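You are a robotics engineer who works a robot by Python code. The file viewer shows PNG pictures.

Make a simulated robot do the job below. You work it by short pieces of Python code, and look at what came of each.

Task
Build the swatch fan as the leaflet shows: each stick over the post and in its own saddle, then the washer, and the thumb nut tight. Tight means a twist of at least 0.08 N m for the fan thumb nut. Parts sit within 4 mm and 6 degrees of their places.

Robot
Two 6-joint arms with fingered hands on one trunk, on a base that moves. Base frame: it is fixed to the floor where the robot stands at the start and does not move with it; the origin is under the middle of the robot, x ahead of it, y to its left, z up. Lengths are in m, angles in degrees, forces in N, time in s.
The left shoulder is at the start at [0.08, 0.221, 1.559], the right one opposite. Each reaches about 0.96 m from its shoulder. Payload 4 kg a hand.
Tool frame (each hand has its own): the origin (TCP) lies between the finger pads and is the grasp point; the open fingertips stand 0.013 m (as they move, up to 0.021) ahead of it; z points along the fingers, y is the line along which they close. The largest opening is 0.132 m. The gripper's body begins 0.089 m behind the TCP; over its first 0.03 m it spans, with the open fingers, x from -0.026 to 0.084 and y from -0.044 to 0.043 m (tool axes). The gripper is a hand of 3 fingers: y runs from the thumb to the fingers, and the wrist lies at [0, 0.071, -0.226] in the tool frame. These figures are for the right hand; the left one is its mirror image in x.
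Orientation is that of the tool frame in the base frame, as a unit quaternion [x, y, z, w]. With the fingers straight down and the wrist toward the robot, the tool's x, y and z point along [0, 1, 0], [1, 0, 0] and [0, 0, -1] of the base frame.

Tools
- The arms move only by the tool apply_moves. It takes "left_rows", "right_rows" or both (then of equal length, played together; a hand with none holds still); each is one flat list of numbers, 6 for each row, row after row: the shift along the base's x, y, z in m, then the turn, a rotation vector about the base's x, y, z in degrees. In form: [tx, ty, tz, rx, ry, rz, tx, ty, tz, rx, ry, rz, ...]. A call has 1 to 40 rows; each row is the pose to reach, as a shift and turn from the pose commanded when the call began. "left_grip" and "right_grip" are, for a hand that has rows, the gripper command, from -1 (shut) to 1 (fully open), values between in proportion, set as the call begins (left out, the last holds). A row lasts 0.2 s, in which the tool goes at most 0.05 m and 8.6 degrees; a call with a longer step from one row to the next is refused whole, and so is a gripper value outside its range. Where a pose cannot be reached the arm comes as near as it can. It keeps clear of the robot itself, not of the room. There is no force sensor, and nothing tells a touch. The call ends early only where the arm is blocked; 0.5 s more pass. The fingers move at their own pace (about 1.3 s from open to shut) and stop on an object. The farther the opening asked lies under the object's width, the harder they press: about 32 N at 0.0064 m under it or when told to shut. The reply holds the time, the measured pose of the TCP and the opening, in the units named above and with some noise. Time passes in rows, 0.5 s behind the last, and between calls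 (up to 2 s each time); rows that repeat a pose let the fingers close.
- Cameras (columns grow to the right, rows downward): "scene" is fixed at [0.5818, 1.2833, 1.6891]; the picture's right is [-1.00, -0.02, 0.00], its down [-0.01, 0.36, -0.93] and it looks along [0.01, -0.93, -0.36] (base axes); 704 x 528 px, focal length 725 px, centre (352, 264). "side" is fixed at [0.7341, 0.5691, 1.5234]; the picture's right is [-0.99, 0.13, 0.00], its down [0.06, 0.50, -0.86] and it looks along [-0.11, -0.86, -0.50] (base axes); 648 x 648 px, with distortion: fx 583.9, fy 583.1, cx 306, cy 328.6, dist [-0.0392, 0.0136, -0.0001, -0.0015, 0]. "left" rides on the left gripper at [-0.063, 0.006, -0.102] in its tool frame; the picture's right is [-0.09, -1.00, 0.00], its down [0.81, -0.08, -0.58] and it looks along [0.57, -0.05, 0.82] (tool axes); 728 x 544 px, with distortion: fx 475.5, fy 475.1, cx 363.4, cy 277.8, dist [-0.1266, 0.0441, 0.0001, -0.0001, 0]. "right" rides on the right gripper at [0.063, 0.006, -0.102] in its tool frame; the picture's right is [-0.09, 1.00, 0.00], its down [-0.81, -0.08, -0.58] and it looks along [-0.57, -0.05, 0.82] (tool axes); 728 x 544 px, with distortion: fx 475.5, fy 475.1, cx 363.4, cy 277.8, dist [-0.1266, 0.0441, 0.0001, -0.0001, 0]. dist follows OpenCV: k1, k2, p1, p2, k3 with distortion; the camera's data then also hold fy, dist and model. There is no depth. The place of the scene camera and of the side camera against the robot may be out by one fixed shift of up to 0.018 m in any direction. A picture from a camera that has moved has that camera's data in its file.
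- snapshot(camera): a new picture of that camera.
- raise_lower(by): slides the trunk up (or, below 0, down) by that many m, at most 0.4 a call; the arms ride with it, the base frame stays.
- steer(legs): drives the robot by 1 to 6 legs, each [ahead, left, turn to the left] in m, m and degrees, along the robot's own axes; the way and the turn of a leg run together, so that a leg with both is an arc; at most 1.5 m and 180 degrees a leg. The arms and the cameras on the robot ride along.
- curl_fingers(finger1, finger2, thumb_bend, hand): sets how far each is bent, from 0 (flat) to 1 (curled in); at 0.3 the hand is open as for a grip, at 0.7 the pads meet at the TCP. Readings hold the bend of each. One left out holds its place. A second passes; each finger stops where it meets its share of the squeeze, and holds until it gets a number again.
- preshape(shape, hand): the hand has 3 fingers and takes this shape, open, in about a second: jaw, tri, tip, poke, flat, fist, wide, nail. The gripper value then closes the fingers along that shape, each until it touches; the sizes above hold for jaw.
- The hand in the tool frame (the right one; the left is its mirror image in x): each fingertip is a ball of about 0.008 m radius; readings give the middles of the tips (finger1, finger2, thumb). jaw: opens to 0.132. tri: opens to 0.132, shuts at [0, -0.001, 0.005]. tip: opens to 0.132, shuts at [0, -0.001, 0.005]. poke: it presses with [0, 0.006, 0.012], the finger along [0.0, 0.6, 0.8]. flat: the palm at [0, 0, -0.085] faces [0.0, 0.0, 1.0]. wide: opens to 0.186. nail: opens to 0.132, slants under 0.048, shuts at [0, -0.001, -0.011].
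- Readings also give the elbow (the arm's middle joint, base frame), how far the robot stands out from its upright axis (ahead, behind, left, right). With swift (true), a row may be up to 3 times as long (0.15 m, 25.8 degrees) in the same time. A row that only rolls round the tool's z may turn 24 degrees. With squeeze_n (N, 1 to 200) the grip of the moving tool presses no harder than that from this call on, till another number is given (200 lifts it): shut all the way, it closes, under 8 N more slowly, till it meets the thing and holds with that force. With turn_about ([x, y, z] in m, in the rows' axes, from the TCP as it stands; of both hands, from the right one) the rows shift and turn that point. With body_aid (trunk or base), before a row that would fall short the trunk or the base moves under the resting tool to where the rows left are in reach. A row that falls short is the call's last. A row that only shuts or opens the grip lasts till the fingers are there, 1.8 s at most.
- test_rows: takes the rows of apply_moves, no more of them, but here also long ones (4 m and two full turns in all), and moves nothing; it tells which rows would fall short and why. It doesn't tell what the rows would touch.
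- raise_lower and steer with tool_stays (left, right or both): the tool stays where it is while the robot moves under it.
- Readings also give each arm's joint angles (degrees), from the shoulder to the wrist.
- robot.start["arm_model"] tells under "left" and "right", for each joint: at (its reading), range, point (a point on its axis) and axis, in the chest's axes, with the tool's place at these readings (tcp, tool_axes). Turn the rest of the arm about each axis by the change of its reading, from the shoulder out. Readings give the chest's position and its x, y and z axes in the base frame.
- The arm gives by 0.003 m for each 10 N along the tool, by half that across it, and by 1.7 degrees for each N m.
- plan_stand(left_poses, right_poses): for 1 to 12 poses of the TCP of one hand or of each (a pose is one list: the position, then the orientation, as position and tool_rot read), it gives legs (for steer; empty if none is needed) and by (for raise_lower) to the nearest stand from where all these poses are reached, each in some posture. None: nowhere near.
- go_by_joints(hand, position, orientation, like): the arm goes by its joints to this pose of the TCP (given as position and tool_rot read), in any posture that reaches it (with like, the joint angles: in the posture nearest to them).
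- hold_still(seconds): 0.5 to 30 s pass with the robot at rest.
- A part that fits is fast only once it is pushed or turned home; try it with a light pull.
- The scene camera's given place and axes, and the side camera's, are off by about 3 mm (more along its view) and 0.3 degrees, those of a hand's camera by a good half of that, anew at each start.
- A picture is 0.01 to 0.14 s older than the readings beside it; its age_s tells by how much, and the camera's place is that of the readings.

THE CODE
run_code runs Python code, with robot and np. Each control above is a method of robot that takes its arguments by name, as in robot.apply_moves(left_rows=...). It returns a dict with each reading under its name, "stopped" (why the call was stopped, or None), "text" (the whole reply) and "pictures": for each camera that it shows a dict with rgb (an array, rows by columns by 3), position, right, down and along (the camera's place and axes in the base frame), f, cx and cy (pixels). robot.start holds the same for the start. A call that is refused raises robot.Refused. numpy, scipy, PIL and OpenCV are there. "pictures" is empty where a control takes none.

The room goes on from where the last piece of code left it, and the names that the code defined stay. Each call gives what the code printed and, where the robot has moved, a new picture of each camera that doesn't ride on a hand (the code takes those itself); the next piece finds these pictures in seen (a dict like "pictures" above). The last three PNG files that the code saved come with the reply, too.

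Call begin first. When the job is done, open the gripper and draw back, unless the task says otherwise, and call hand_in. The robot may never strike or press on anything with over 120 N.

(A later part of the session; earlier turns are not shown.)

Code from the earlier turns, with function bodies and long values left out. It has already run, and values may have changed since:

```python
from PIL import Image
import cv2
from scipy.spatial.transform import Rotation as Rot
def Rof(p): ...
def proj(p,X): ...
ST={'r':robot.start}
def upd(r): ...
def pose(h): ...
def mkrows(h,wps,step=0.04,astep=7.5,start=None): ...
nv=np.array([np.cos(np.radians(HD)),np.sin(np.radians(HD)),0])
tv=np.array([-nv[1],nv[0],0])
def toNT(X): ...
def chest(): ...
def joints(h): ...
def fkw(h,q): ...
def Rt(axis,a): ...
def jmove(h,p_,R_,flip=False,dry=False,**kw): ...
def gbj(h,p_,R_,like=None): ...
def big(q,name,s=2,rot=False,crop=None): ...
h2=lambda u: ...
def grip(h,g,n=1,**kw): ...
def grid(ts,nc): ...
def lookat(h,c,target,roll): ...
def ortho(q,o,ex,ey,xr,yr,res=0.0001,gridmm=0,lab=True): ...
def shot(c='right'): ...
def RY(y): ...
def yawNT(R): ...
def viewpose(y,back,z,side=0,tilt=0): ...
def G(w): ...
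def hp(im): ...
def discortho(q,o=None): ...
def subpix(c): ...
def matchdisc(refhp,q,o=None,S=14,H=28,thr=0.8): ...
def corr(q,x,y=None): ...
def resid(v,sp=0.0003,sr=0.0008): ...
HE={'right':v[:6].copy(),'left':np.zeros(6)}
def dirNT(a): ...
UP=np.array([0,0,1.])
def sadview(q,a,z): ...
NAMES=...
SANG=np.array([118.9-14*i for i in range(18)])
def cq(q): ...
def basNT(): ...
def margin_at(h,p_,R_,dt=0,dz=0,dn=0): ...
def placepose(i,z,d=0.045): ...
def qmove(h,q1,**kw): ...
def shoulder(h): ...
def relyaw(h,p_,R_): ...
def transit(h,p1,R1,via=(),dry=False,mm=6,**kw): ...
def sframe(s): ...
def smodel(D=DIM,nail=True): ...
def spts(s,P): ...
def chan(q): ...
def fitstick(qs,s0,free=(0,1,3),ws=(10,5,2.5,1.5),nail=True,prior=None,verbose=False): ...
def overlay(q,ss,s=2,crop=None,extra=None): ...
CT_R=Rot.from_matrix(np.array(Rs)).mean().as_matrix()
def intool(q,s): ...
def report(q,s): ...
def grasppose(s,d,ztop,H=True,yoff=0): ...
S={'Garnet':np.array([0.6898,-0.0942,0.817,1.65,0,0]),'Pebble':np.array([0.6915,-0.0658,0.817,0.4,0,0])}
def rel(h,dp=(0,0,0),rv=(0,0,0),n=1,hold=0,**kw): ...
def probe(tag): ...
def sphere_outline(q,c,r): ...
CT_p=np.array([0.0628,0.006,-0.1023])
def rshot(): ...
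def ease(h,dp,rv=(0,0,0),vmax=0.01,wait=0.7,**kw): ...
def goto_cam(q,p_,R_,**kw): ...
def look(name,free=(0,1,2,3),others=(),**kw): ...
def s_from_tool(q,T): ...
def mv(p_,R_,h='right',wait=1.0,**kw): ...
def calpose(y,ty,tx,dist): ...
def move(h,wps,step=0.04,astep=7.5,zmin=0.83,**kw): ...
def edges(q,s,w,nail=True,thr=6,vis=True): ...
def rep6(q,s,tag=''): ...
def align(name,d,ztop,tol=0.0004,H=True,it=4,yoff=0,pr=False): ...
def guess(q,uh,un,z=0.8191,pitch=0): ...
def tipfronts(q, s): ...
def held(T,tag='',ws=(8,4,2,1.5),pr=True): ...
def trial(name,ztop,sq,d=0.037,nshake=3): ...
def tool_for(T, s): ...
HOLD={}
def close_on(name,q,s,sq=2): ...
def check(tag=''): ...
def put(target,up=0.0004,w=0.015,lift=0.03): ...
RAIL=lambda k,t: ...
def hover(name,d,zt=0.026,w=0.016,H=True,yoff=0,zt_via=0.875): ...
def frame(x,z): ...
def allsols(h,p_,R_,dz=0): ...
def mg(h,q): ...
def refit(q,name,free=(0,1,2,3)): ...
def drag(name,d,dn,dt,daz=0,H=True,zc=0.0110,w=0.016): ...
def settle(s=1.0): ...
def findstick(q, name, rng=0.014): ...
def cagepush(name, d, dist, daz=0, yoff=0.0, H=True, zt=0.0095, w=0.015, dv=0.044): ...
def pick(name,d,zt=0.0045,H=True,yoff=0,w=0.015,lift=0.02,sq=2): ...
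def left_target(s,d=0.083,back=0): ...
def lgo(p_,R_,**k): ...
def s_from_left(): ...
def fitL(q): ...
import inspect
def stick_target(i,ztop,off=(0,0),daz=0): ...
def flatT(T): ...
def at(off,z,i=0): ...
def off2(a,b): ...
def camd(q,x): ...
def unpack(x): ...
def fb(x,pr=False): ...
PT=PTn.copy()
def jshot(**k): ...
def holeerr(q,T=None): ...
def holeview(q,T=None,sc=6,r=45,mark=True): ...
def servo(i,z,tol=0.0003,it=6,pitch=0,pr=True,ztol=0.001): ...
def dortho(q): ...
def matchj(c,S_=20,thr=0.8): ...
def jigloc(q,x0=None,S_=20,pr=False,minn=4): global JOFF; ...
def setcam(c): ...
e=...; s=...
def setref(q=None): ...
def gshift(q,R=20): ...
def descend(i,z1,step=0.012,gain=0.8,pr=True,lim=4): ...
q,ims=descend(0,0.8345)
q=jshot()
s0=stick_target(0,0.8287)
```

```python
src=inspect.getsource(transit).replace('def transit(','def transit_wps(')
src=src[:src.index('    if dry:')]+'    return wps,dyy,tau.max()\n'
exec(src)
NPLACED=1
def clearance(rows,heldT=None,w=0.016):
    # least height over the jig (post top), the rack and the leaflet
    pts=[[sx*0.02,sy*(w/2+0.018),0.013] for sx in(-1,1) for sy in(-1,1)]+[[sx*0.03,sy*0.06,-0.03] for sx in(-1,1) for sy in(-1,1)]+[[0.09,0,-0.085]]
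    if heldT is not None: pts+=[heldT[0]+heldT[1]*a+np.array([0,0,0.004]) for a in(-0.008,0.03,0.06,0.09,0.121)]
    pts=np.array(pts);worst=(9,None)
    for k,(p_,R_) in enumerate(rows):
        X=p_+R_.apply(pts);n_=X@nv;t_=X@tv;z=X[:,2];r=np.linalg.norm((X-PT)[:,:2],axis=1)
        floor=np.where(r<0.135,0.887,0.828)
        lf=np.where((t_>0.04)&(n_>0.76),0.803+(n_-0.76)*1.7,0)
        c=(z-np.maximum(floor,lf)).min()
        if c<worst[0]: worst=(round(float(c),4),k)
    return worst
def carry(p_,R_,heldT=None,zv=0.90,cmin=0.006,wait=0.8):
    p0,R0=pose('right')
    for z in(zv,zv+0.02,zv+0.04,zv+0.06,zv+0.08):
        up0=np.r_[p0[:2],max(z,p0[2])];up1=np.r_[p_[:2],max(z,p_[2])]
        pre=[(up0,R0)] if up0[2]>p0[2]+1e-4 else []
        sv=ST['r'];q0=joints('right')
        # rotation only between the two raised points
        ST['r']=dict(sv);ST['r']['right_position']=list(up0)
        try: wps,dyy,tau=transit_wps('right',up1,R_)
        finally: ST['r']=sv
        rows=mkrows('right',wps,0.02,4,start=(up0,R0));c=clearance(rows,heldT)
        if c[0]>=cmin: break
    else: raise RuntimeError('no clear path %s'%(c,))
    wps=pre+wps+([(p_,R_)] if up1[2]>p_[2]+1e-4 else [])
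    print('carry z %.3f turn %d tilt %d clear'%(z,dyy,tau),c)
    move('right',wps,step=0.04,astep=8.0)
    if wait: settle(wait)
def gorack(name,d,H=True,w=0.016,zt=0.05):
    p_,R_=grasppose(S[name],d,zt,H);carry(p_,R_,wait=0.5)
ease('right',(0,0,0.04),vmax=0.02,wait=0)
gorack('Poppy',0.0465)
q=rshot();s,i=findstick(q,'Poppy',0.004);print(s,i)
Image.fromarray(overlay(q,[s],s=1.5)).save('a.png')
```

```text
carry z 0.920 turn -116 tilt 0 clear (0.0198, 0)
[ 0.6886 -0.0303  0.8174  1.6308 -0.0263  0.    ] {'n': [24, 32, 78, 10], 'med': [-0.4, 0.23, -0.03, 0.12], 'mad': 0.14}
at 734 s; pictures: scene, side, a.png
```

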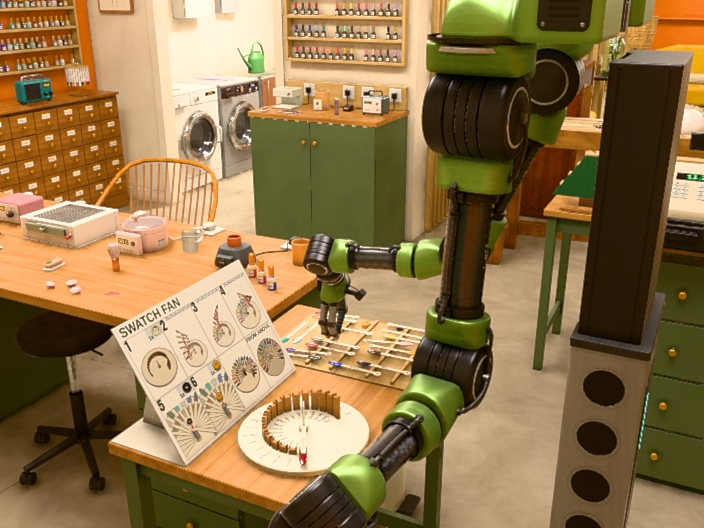

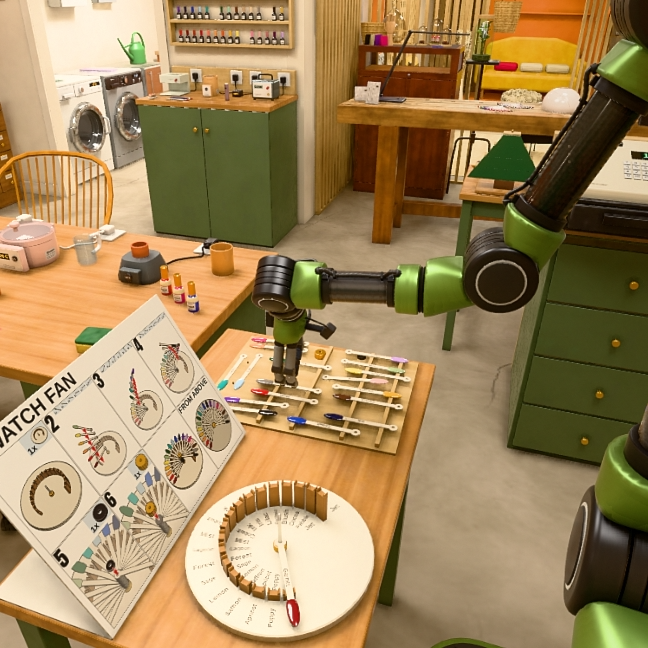

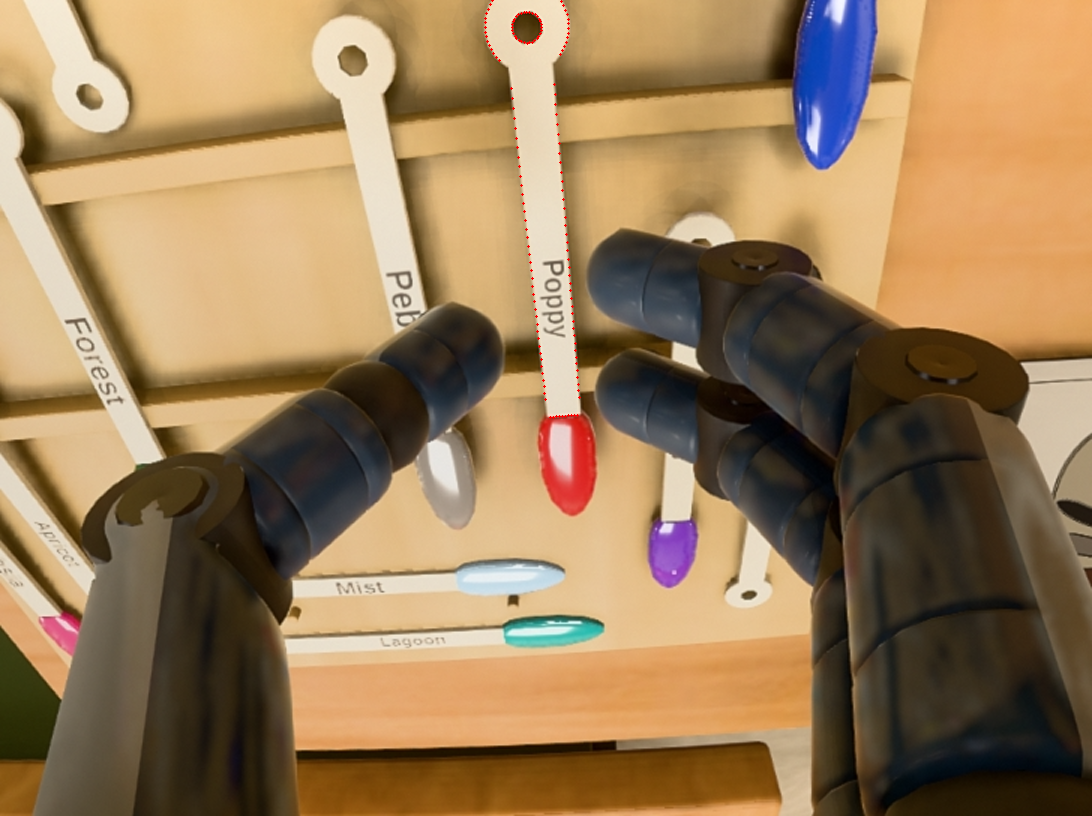

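```python
q,s=pick('Poppy',0.0465)
print(HOLD['z'],s)
Image.fromarray(overlay(q,[s],s=1.5)).save('a.png')
```

```text
aligned [ 0.6892 -0.0309  0.8188  1.6416 -0.0263] hole in tool mm [46.6  0.2  4.5] mid y,z [0.1  4.46] yaw -0.17 pitch 0.08
closed mad0.20 t 743.1 w 0.0027 hole [46.8 -0.2  3. ] mid [-0.1  3.6] yaw 0.2 pitch -0.8 roll -0.5 [ 11.6  11.3 -12.2]
hole in tool mm [46.6 -0.3  4.4] mid y,z [-0.14  4.37] yaw 0.26 pitch 0.08
lifted mad0.22 t 745.4 w 0.0027 hole [46.8 -0.2  2.9] mid [-0.1  3.7] yaw 0.2 pitch -0.9 roll -0.8 [ 11.6  11.3 -12.2]
0.8188251782206297 [ 0.689  -0.0318  0.8388  2.1339 -0.9217 -0.6062]
at 745 s; pictures: scene, side, a.png
```

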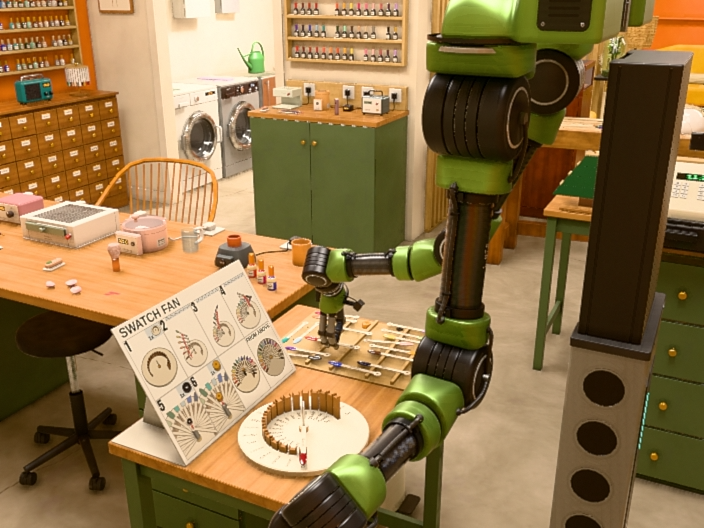

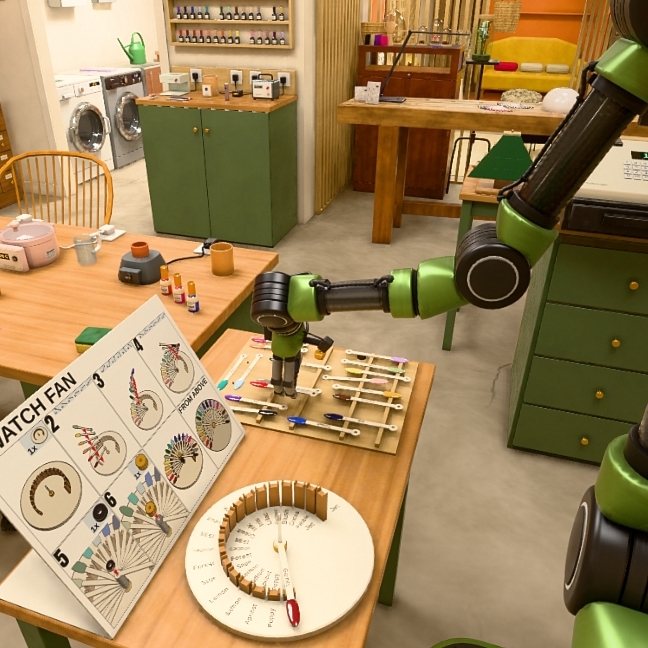

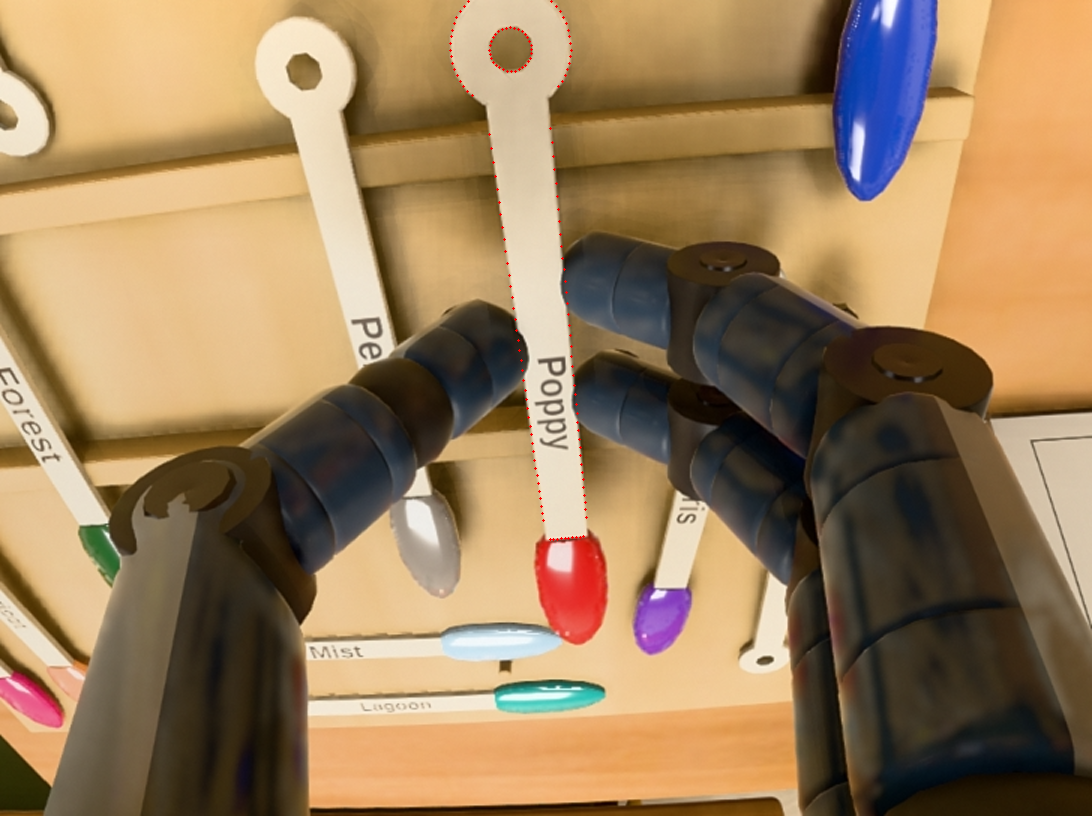

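```python
def refresh():
    # 4-DoF refit of the held stick (over wood)
    q=rshot();s0=s_from_tool(q,HOLD['T']);s,i=fitstick(q,s0,free=(0,1,2,3),ws=(5,2.5,1.5));assert i['mad']<0.5,i
    HOLD['T']=intool(q,s);setref(q);return q,s
def tojig(i):
    p_,R_=tool_for(flatT(HOLD['T']),stick_target(i,0.903))
    carry(p_,R_,heldT=HOLD['T'],zv=0.91)
    q=rshot();g=gshift(q);print('grip shift',g.round(2))
    if np.abs(g[:2]).max()>2.5: big(q,'err.png',1.5);raise RuntimeError('moved in grip')
    q,e,s=servo(i,0.8915);return q
q,s=refresh();report(q,s)
q=tojig(1)
Image.fromarray(np.hstack([holeview(q),holeview(q,mark=False)])).save('a.png');big(q,'b.png',1.5)
```

```text
hole in tool mm [46.6 -0.4  4.6] mid y,z [-0.12  4.54] yaw 0.31 pitch 0.08
carry z 0.910 turn 102 tilt 0 clear (0.0099, 18)
grip shift [0.04 0.06 0.83]
   err mm [-0.43 -0.39] z 0.9030 daz 0.2 pitch 0.5 n 19
   err mm [0.18 0.18] z 0.8915 daz 0.2 pitch 0.5 n 19
at 752 s; pictures: scene, side, a.png, b.png
```

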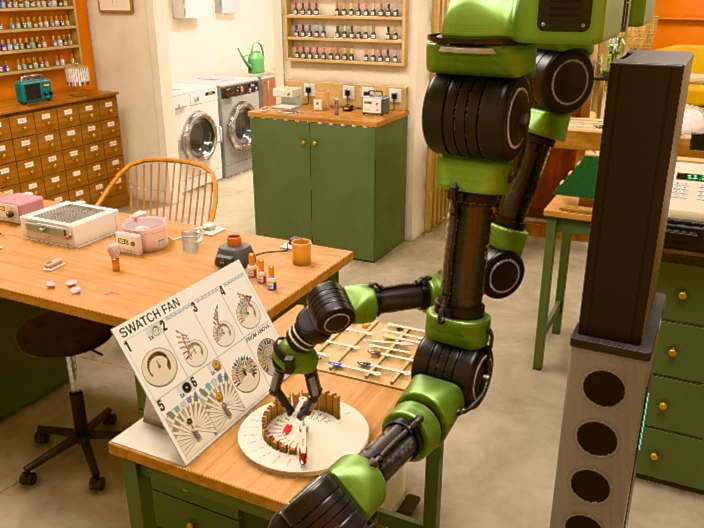

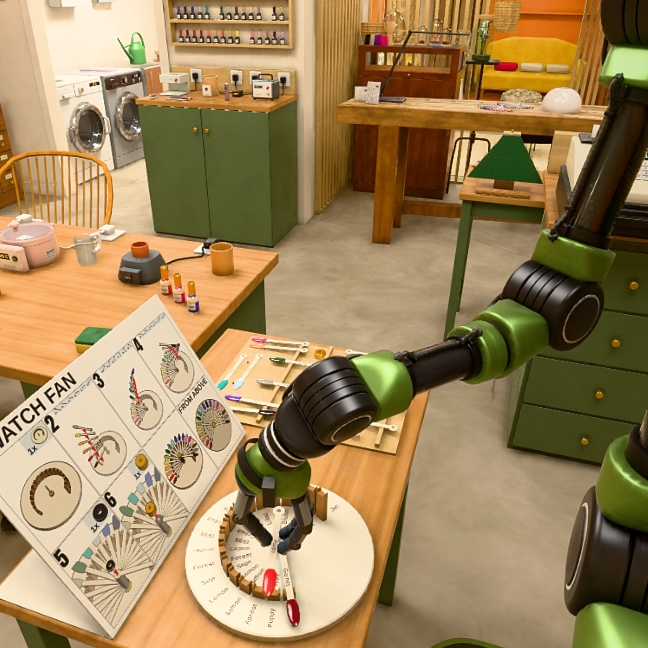

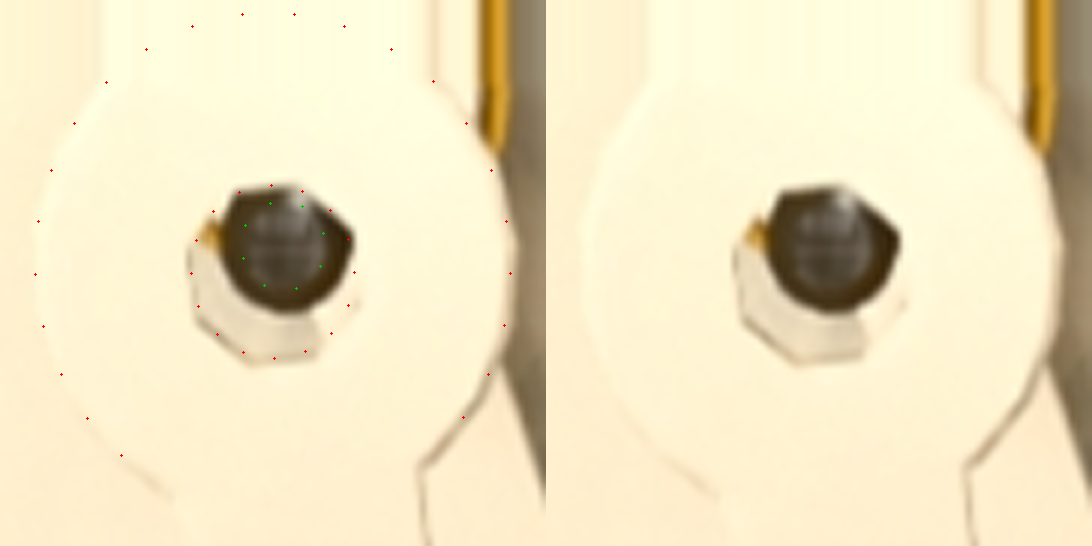

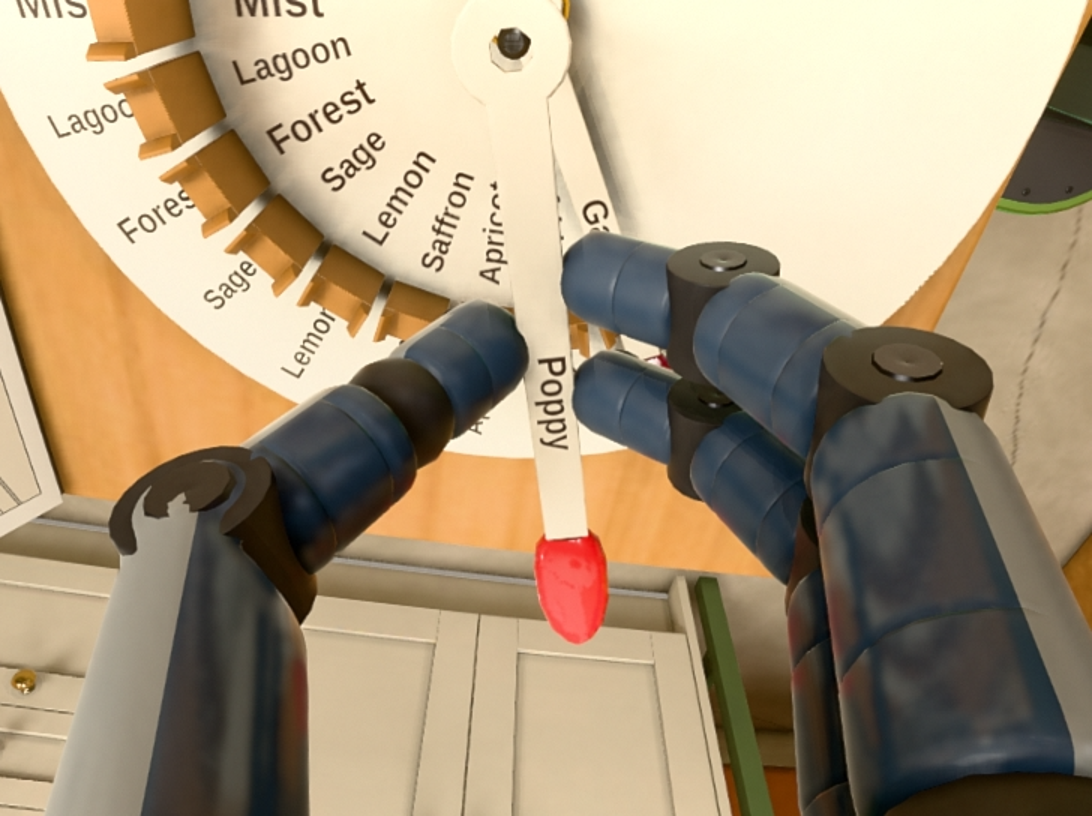

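```python
def seat(i): return 0.8263+0.0024*i
def zrel(i): return seat(i)+0.0015+0.0127-HOLD['T'][0][2]
def thread(i):
    q,ims=descend(i,0.881,step=0.011,gain=0.0)
    q,ims2=descend(i,zrel(i),step=0.012,lim=6)
    return q,ims+ims2[1:]
q,ims=thread(1)
Image.fromarray(np.hstack(ims[:4])).save('a.png');big(q,'b.png',1.5)
```

```text
z 0.8916 err [0.14 0.19] daz 0.2 shift [0.  0.1 0.8] n 19
   z 0.8810 err [0.46 0.82] daz 0.2 shift [-0.2 -0.1  0.8] n 20
   z 0.8810 err [0.51 0.82] daz 0.2 shift [-0.2 -0.1  0.8] n 20
   z 0.8710 err [ 0.08 -0.07] daz 0.2 shift [ 0.2 -0.   0.8] n 20
   z 0.8601 err [-0.33 -0.71] daz 0.2 shift [ 0.7 -0.3  0.8] n 18
   z 0.8497 err [ 0.29 -0.21] daz 0.2 shift [ 0.2 -0.1  0.8] n 17
   z 0.8403 err [-0.07  0.41] daz 0.2 shift [-0.2  0.1  0.8] n 14
   z 0.8399 err [0.05 0.24] daz 0.2 shift [-0.7  0.4  0.8] n 13
   z 0.8398 err [ 0.05 -0.04] daz 0.2 shift [-1.2  0.6  0.8] n 14
   z 0.8395 err [ 0.15 -0.14] daz 0.2 shift [-1.9  1.   0.8] n 14
   z 0.8387 err [0.61 0.52] daz 0.2 shift [-5.2  0.1  0.8] n 13
at 766 s; pictures: scene, side, a.png, b.png
```

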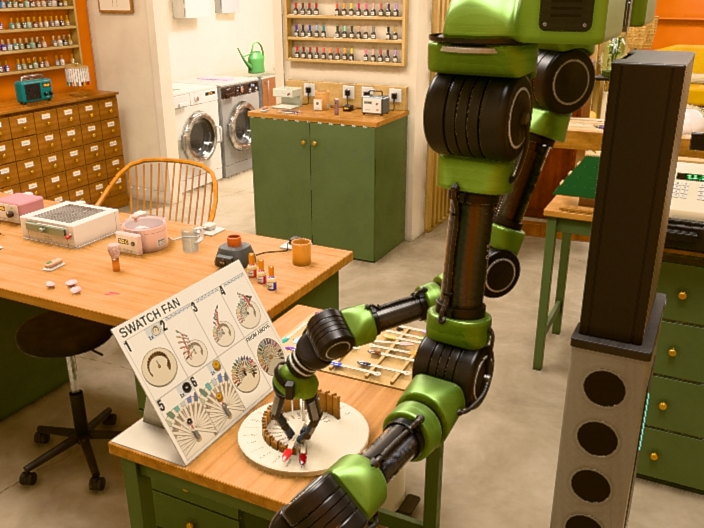

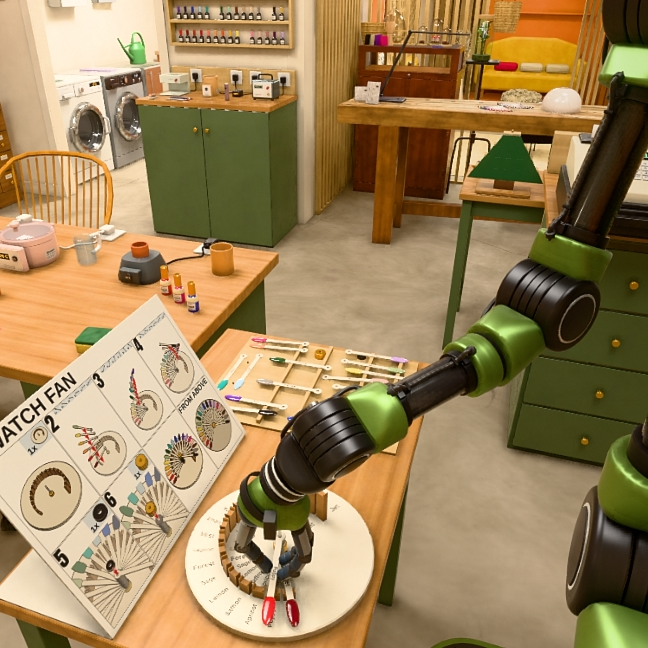

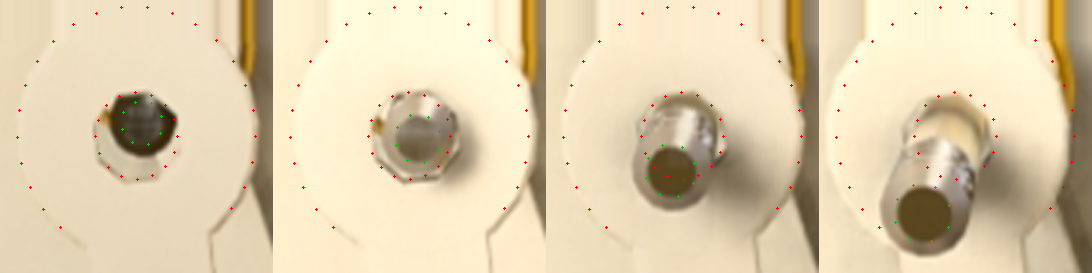

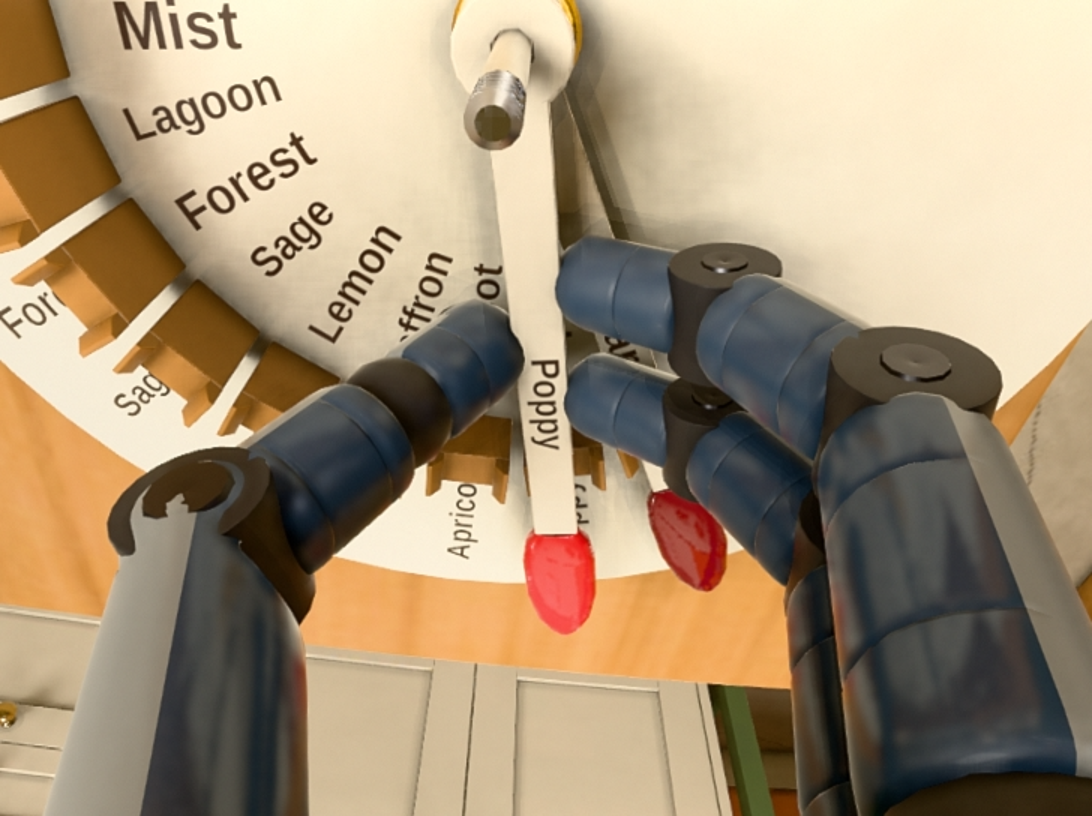

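```python
for k in range(2):
    ease('right',(0,0,0.004),wait=0.7)
    q=jshot();e,s=holeerr(q);print('z %.4f'%s[2],e*1000,gshift(q),np.array(ST['r']['right_fingertips']).ravel()*1000)
Image.fromarray(overlay(q,[s],s=1.5)).save('a.png')
```

```text
z 0.8393 [0.523  0.5845] [-4.6302 -0.1695  0.7777] [ 12.2   9.8   5.1 -11.9  10.1   4.9  -0.1 -13.1   5.2]
z 0.8401 [-0.486  -0.1868] [-1.9268  0.2306  0.8082] [ 12.2   9.8   5.1 -11.8   9.8   5.7  -0.1 -13.1   5.2]
at 769 s; pictures: scene, side, a.png
```

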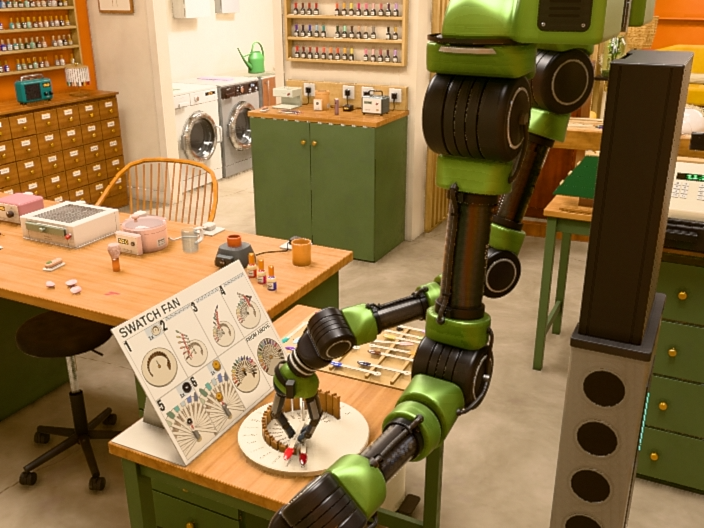

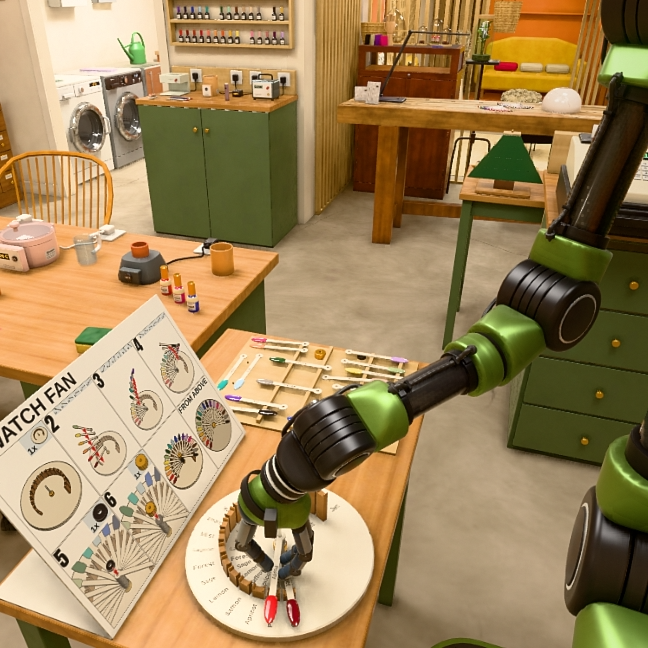

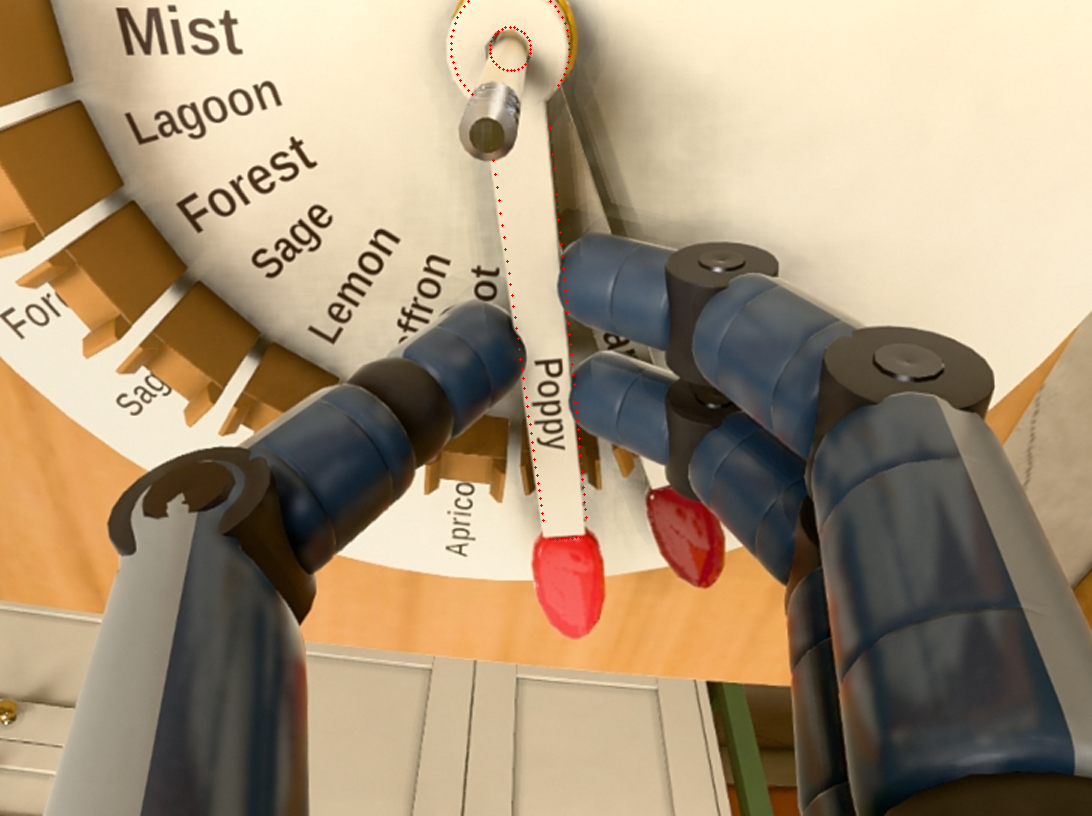

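```python
for k in range(2):
    ease('right',(0,0,0.0015),wait=0.7)
    q=jshot();e,s=holeerr(q);print('z %.4f'%s[2],e*1000,gshift(q),np.array(ST['r']['right_fingertips']).ravel()*1000)
Image.fromarray(overlay(q,[s,stick_target(0,0.8287)],s=1.5)).save('a.png')
qs=shot('side');big(qs,'b.png',s=6,crop=(220,500,380,640))
```

```text
z 0.8414 [-0.2353 -0.2195] [-1.2296 -0.0292  0.8273] [ 12.   10.1   6.1 -11.8   9.8   5.7  -0.1 -13.1   5.2]
z 0.8427 [-0.5457  0.1696] [-1.0705  1.1507  0.8018] [ 12.2  10.7   6.1 -11.8   9.8   5.7  -0.1 -13.1   5.2]
at 772 s; pictures: scene, side, a.png, b.png
```

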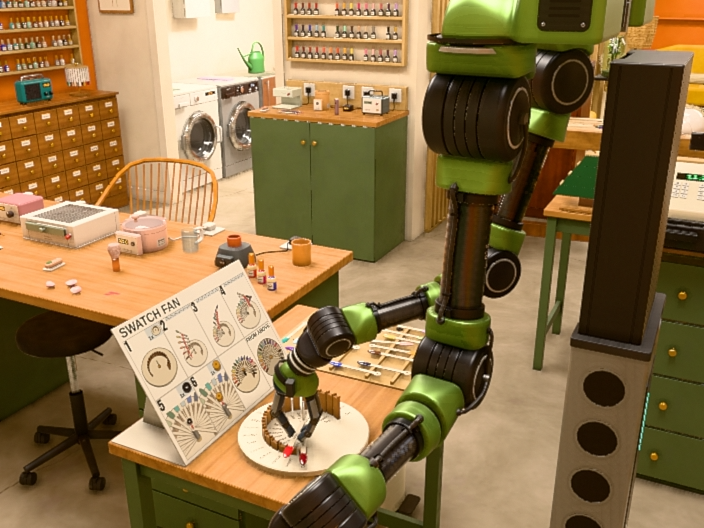

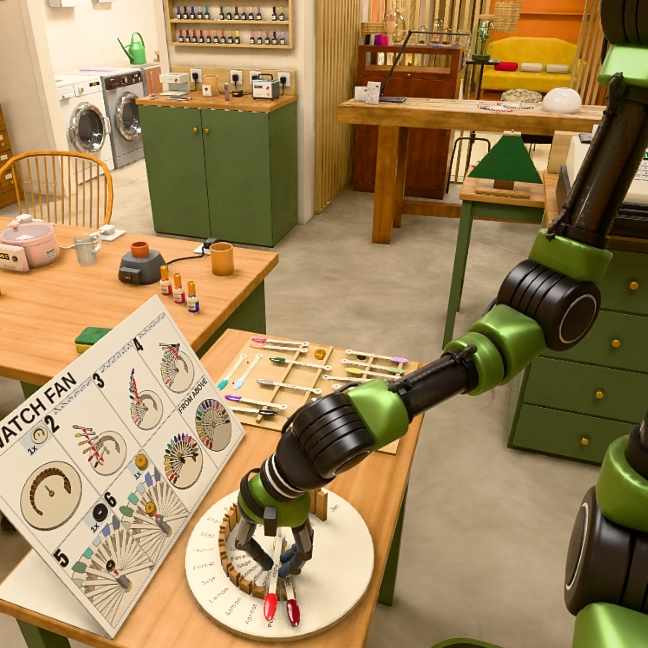

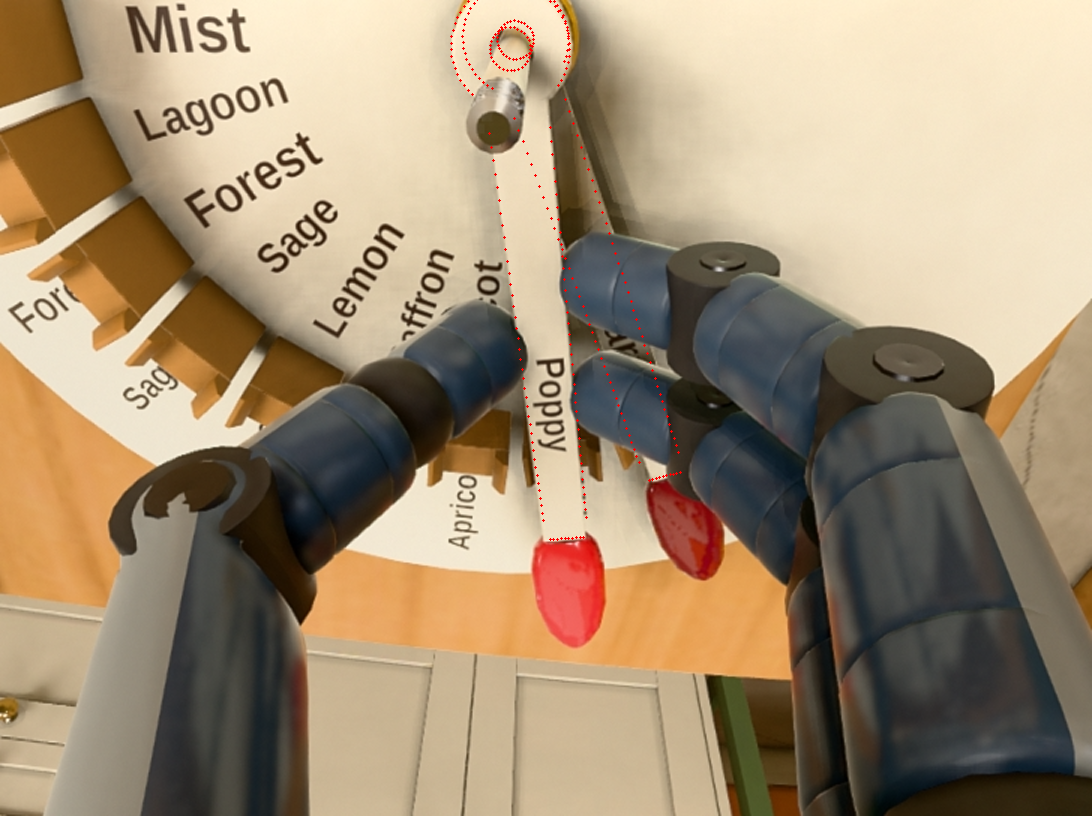

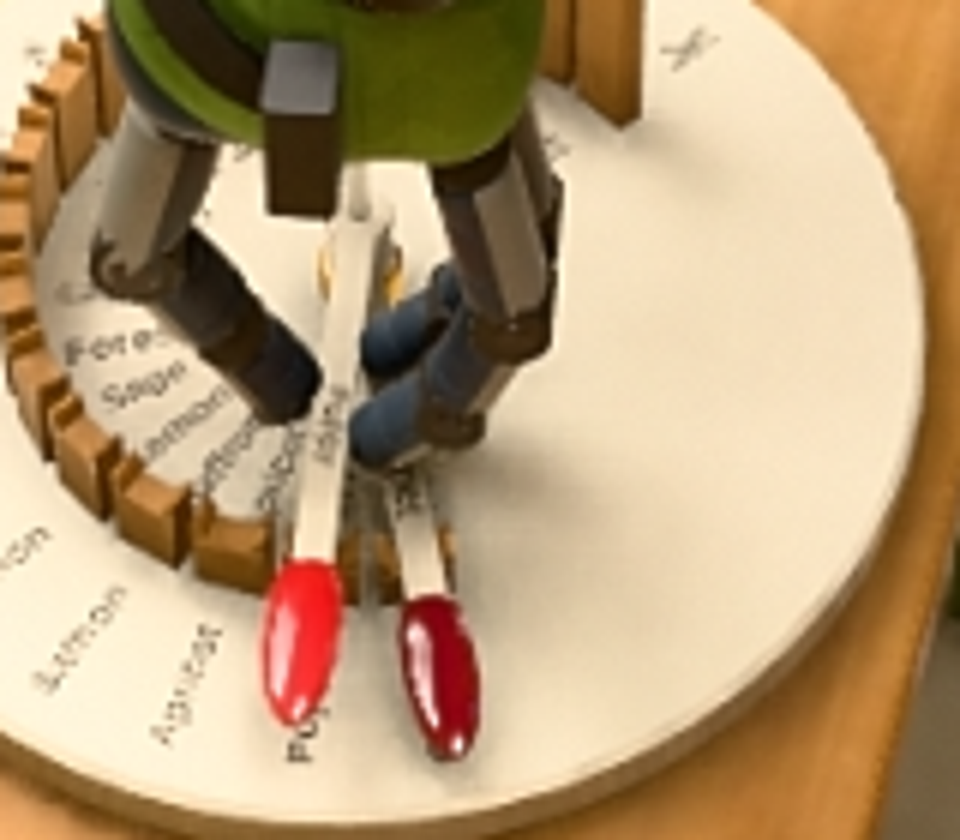

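```python
def zrel(i): return seat(i)+0.0173-HOLD['T'][0][2]
def descend(i,z1,step=0.012,gain=0.8,pr=True,lim=4):
    # fixed number of steps: never pushes on toward a height it does not reach
    q=jshot();e,s=holeerr(q);n=int(np.ceil((s[2]-z1)/step-0.05));ims=[holeview(q,sc=3)]
    for k in range(n):
        dz=(s[2]-z1)/(n-k);o=sframe(s)[0];zw=s[2]-dz
        ease('right',(PT-o)*[1,1,0]*gain-UP*dz,wait=0.5)
        q=jshot();e,s=holeerr(q);g=gshift(q);ims.append(holeview(q,sc=3))
        if pr: print('   z %.4f (%.1f) err'%(s[2],(s[2]-zw)*1000),(e*1000).round(2),'daz %.1f'%((s[3]-SANG[i]+180)%360-180),'shift',g.round(1),'n',q['jn'])
        if np.abs(g[:2]).max()>lim: big(q,'err.png',1.5);raise RuntimeError('stick moved in grip')
        if s[2]-zw>0.0025: big(q,'err.png',1.5);raise RuntimeError('held up')
    return q,ims
def release(i):
    grip('right',G(0.014),n=3);settle(0.5)
    ease('right',(0,0,0.03),wait=0.6)
    q=jshot();HOLD.clear()
    Image.fromarray(overlay(q,[stick_target(j,seat(j)+0.0024) for j in(i-1,i)],s=1.5,extra=[PT])).save('b.png');return q
ease('right',(0,0,-0.001),wait=0.5)
q=release(1)
```

```text
at 777 s; pictures: scene, side, b.png
```

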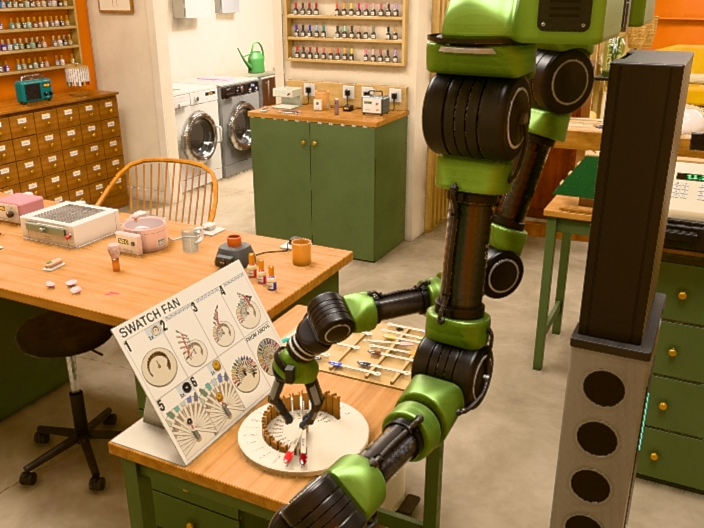

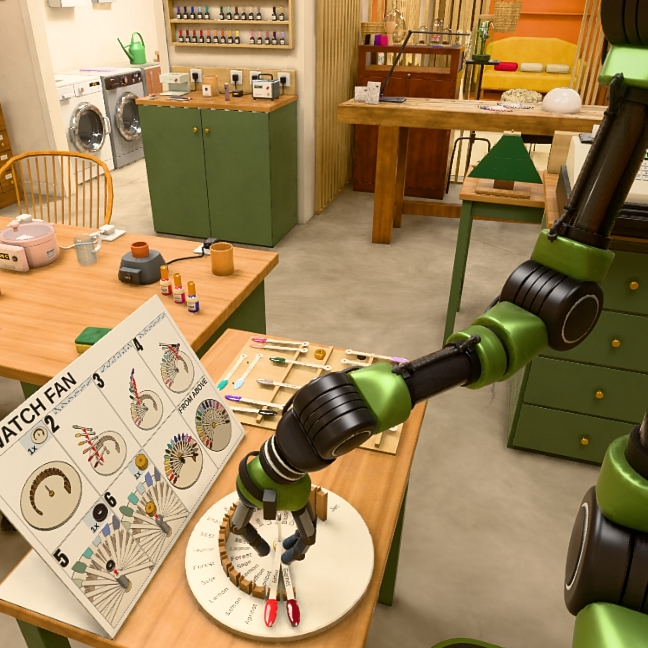

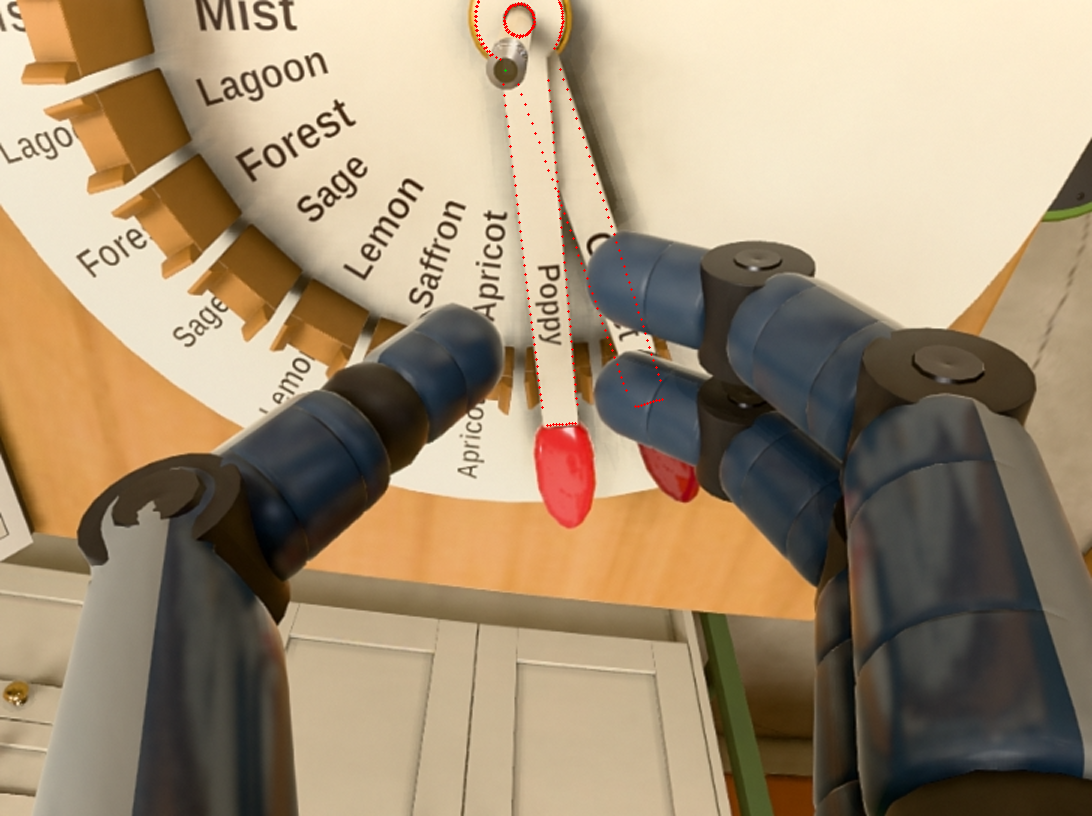

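```python
ease('right',(0,0,0.035),vmax=0.02,wait=0)
print(basNT(),toNT(chest()[0]))
for i,nm in enumerate(NAMES):
    if i<2: continue
    s=S[nm];p_,R_=grasppose(s,0.04,0.005);pp,RR=placepose(i,seat(i)+0.017,0.04);pp2,_=placepose(i,0.915,0.04)
    print('%-8s'%nm,s[:5].round(4),'pick',[round(margin_at('right',p_,R_,dt,dz)[0]) for dt,dz in((0,0),(0,-0.05),(0,-0.1),(0,0.07),(0.08,0),(0.08,0.07))],'place',[round(min(margin_at('right',pp,RR,dt,dz)[0],margin_at('right',pp2,RR,dt,dz)[0])) for dt,dz in((0,0),(0,-0.05),(0,0.07),(0.08,0),(0.08,0.07))])
```

```text
(array([0.1673, 0.217 ]), -26.4) [0.1772 0.2209 1.5113]
Apricot  [ 0.7633 -0.1975  0.8206  0.9635 -5.1387] pick [-99, 12, 34, -99, -99, -99] place [45, 40, 36, 37, 43]
Saffron  [  0.6604  -0.0935   0.8192 184.5798  -0.0002] pick [15, 7, 1, 26, 11, 25] place [40, 33, 30, 42, 48]
Lemon    [ 0.5326 -0.1628  0.8191  2.1181  0.    ] pick [43, 36, 30, 52, 51, 54] place [33, 26, 21, 34, 44]
Sage     [  0.6693  -0.187    0.8191 180.6639  -0.0077] pick [14, 6, -1, 26, 14, -99] place [25, 19, 6, 27, 36]
Forest   [ 0.6975 -0.1511  0.8196  2.0815  0.    ] pick [42, 36, 29, -99, 35, -99] place [19, 12, -99, 19, 29]
Lagoon   [ 0.886  -0.1485  0.8092 91.2627 -0.075 ] pick [-99, 15, 10, -99, -99, -99] place [12, 5, -99, 12, 22]
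Mist     [ 0.8544 -0.1615  0.8091 90.594   0.0283] pick [-99, 14, 11, -99, -99, -99] place [6, -1, -99, 5, 16]
Cobalt   [0.5893 0.0289 0.8191 0.1336 0.3415] pick [23, 16, 10, 33, 30, 40] place [1, -7, -99, -1, 11]
Ink      [ 0.5287 -0.0035  0.8191  1.5927  0.    ] pick [25, 18, 12, 34, 34, 43] place [-4, -12, -99, -6, 6]
Iris     [ 0.7337  0.0023  0.8237  0.257  -6.4655] pick [5, 25, 17, -99, 12, -99] place [-8, -17, -99, -11, 2]
Lilac    [  0.6706  -0.2258   0.8192 181.7559  -0.0729] pick [13, 5, -3, 7, 18, -99] place [-10, -19, -99, -14, -1]
Fuchsia  [ 0.7693 -0.2236  0.8201  1.1899 -4.7985] pick [-99, -99, 29, -99, -99, -99] place [-12, -20, -99, -16, -3]
Blush    [  0.6925  -0.1294   0.8102 181.5603   6.9762] pick [16, 7, 0, 10, 16, -99] place [-11, -19, 3, -16, -3]
Cocoa    [ 0.5305 -0.0671  0.8191  1.6691  0.    ] pick [32, 25, 19, 41, 41, 50] place [-8, -16, 5, -14, -2]
Pebble   [ 0.6915 -0.0686  0.8208  1.5351 -0.0863] pick [36, 29, 22, 16, 43, 10] place [-3, -10, 8, -9, 2]
Jet      [  0.8671   0.031    0.8099 181.7333   5.6201] pick [-99, -99, 24, -99, -99, -99] place [3, -3, 14, -3, 7]
at 779 s; pictures: scene, side
```

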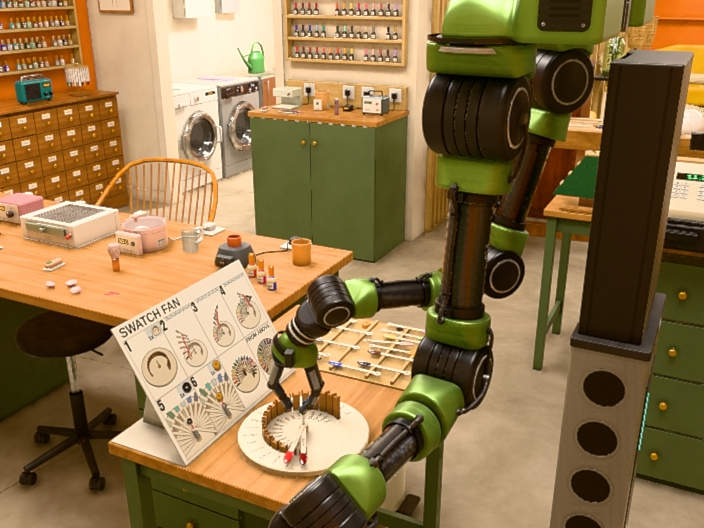

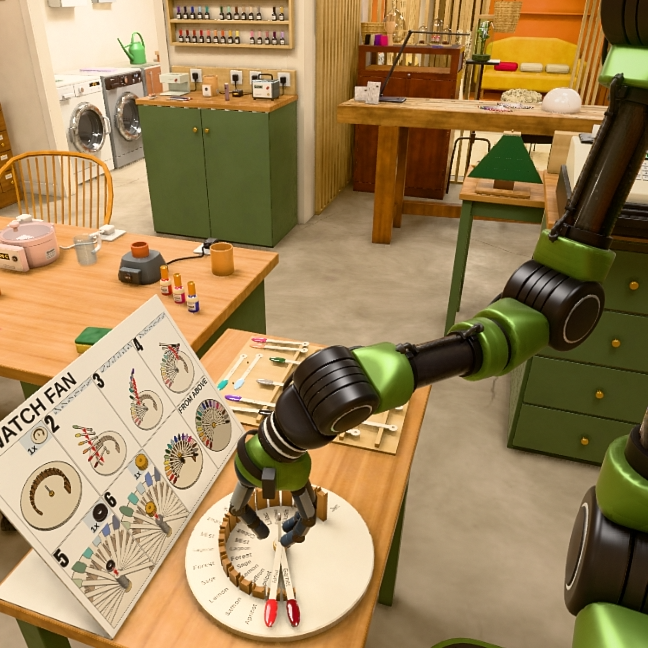

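```python
def trunk(by):
    r=upd(robot.raise_lower(by=by,tool_stays='both'));settle(0.5);print('chest',toNT(chest()[0]),toNT(pose('right')[0]),joints('right'))
ease('right',(0,0,0.02),wait=0)
trunk(-0.08)
print(RAIL(4,-0.1975))
gorack('Apricot',0.0365)
q=rshot();s,i=findstick(q,'Apricot',0.004);print(s,i)
sf,i=findstick(q,'Fuchsia',0.004);print(sf,i)
Image.fromarray(overlay(q,[s,sf],s=1.5)).save('a.png')
```

```text
chest [0.1764 0.2212 1.4319] [0.6132 0.3562 0.9293] [ -49.4   11.2    0.    99.5  -21.8  -76.7 -146.8]
0.7756725
carry z 0.900 turn -103 tilt 0 clear (0.0196, 11)
[ 0.7668 -0.1994  0.8209  0.8223 -5.1387  0.    ] {'n': [28, 32, 78, 10], 'med': [-0.39, 0.18, -0.04, 0.24], 'mad': 0.13}
[ 0.7728 -0.2255  0.8203  1.1089 -4.7985  0.    ] {'n': [23, 32, 48, 10], 'med': [-0.27, 0.12, -0.09, 0.13], 'mad': 0.16}
at 788 s; pictures: scene, side, a.png
```

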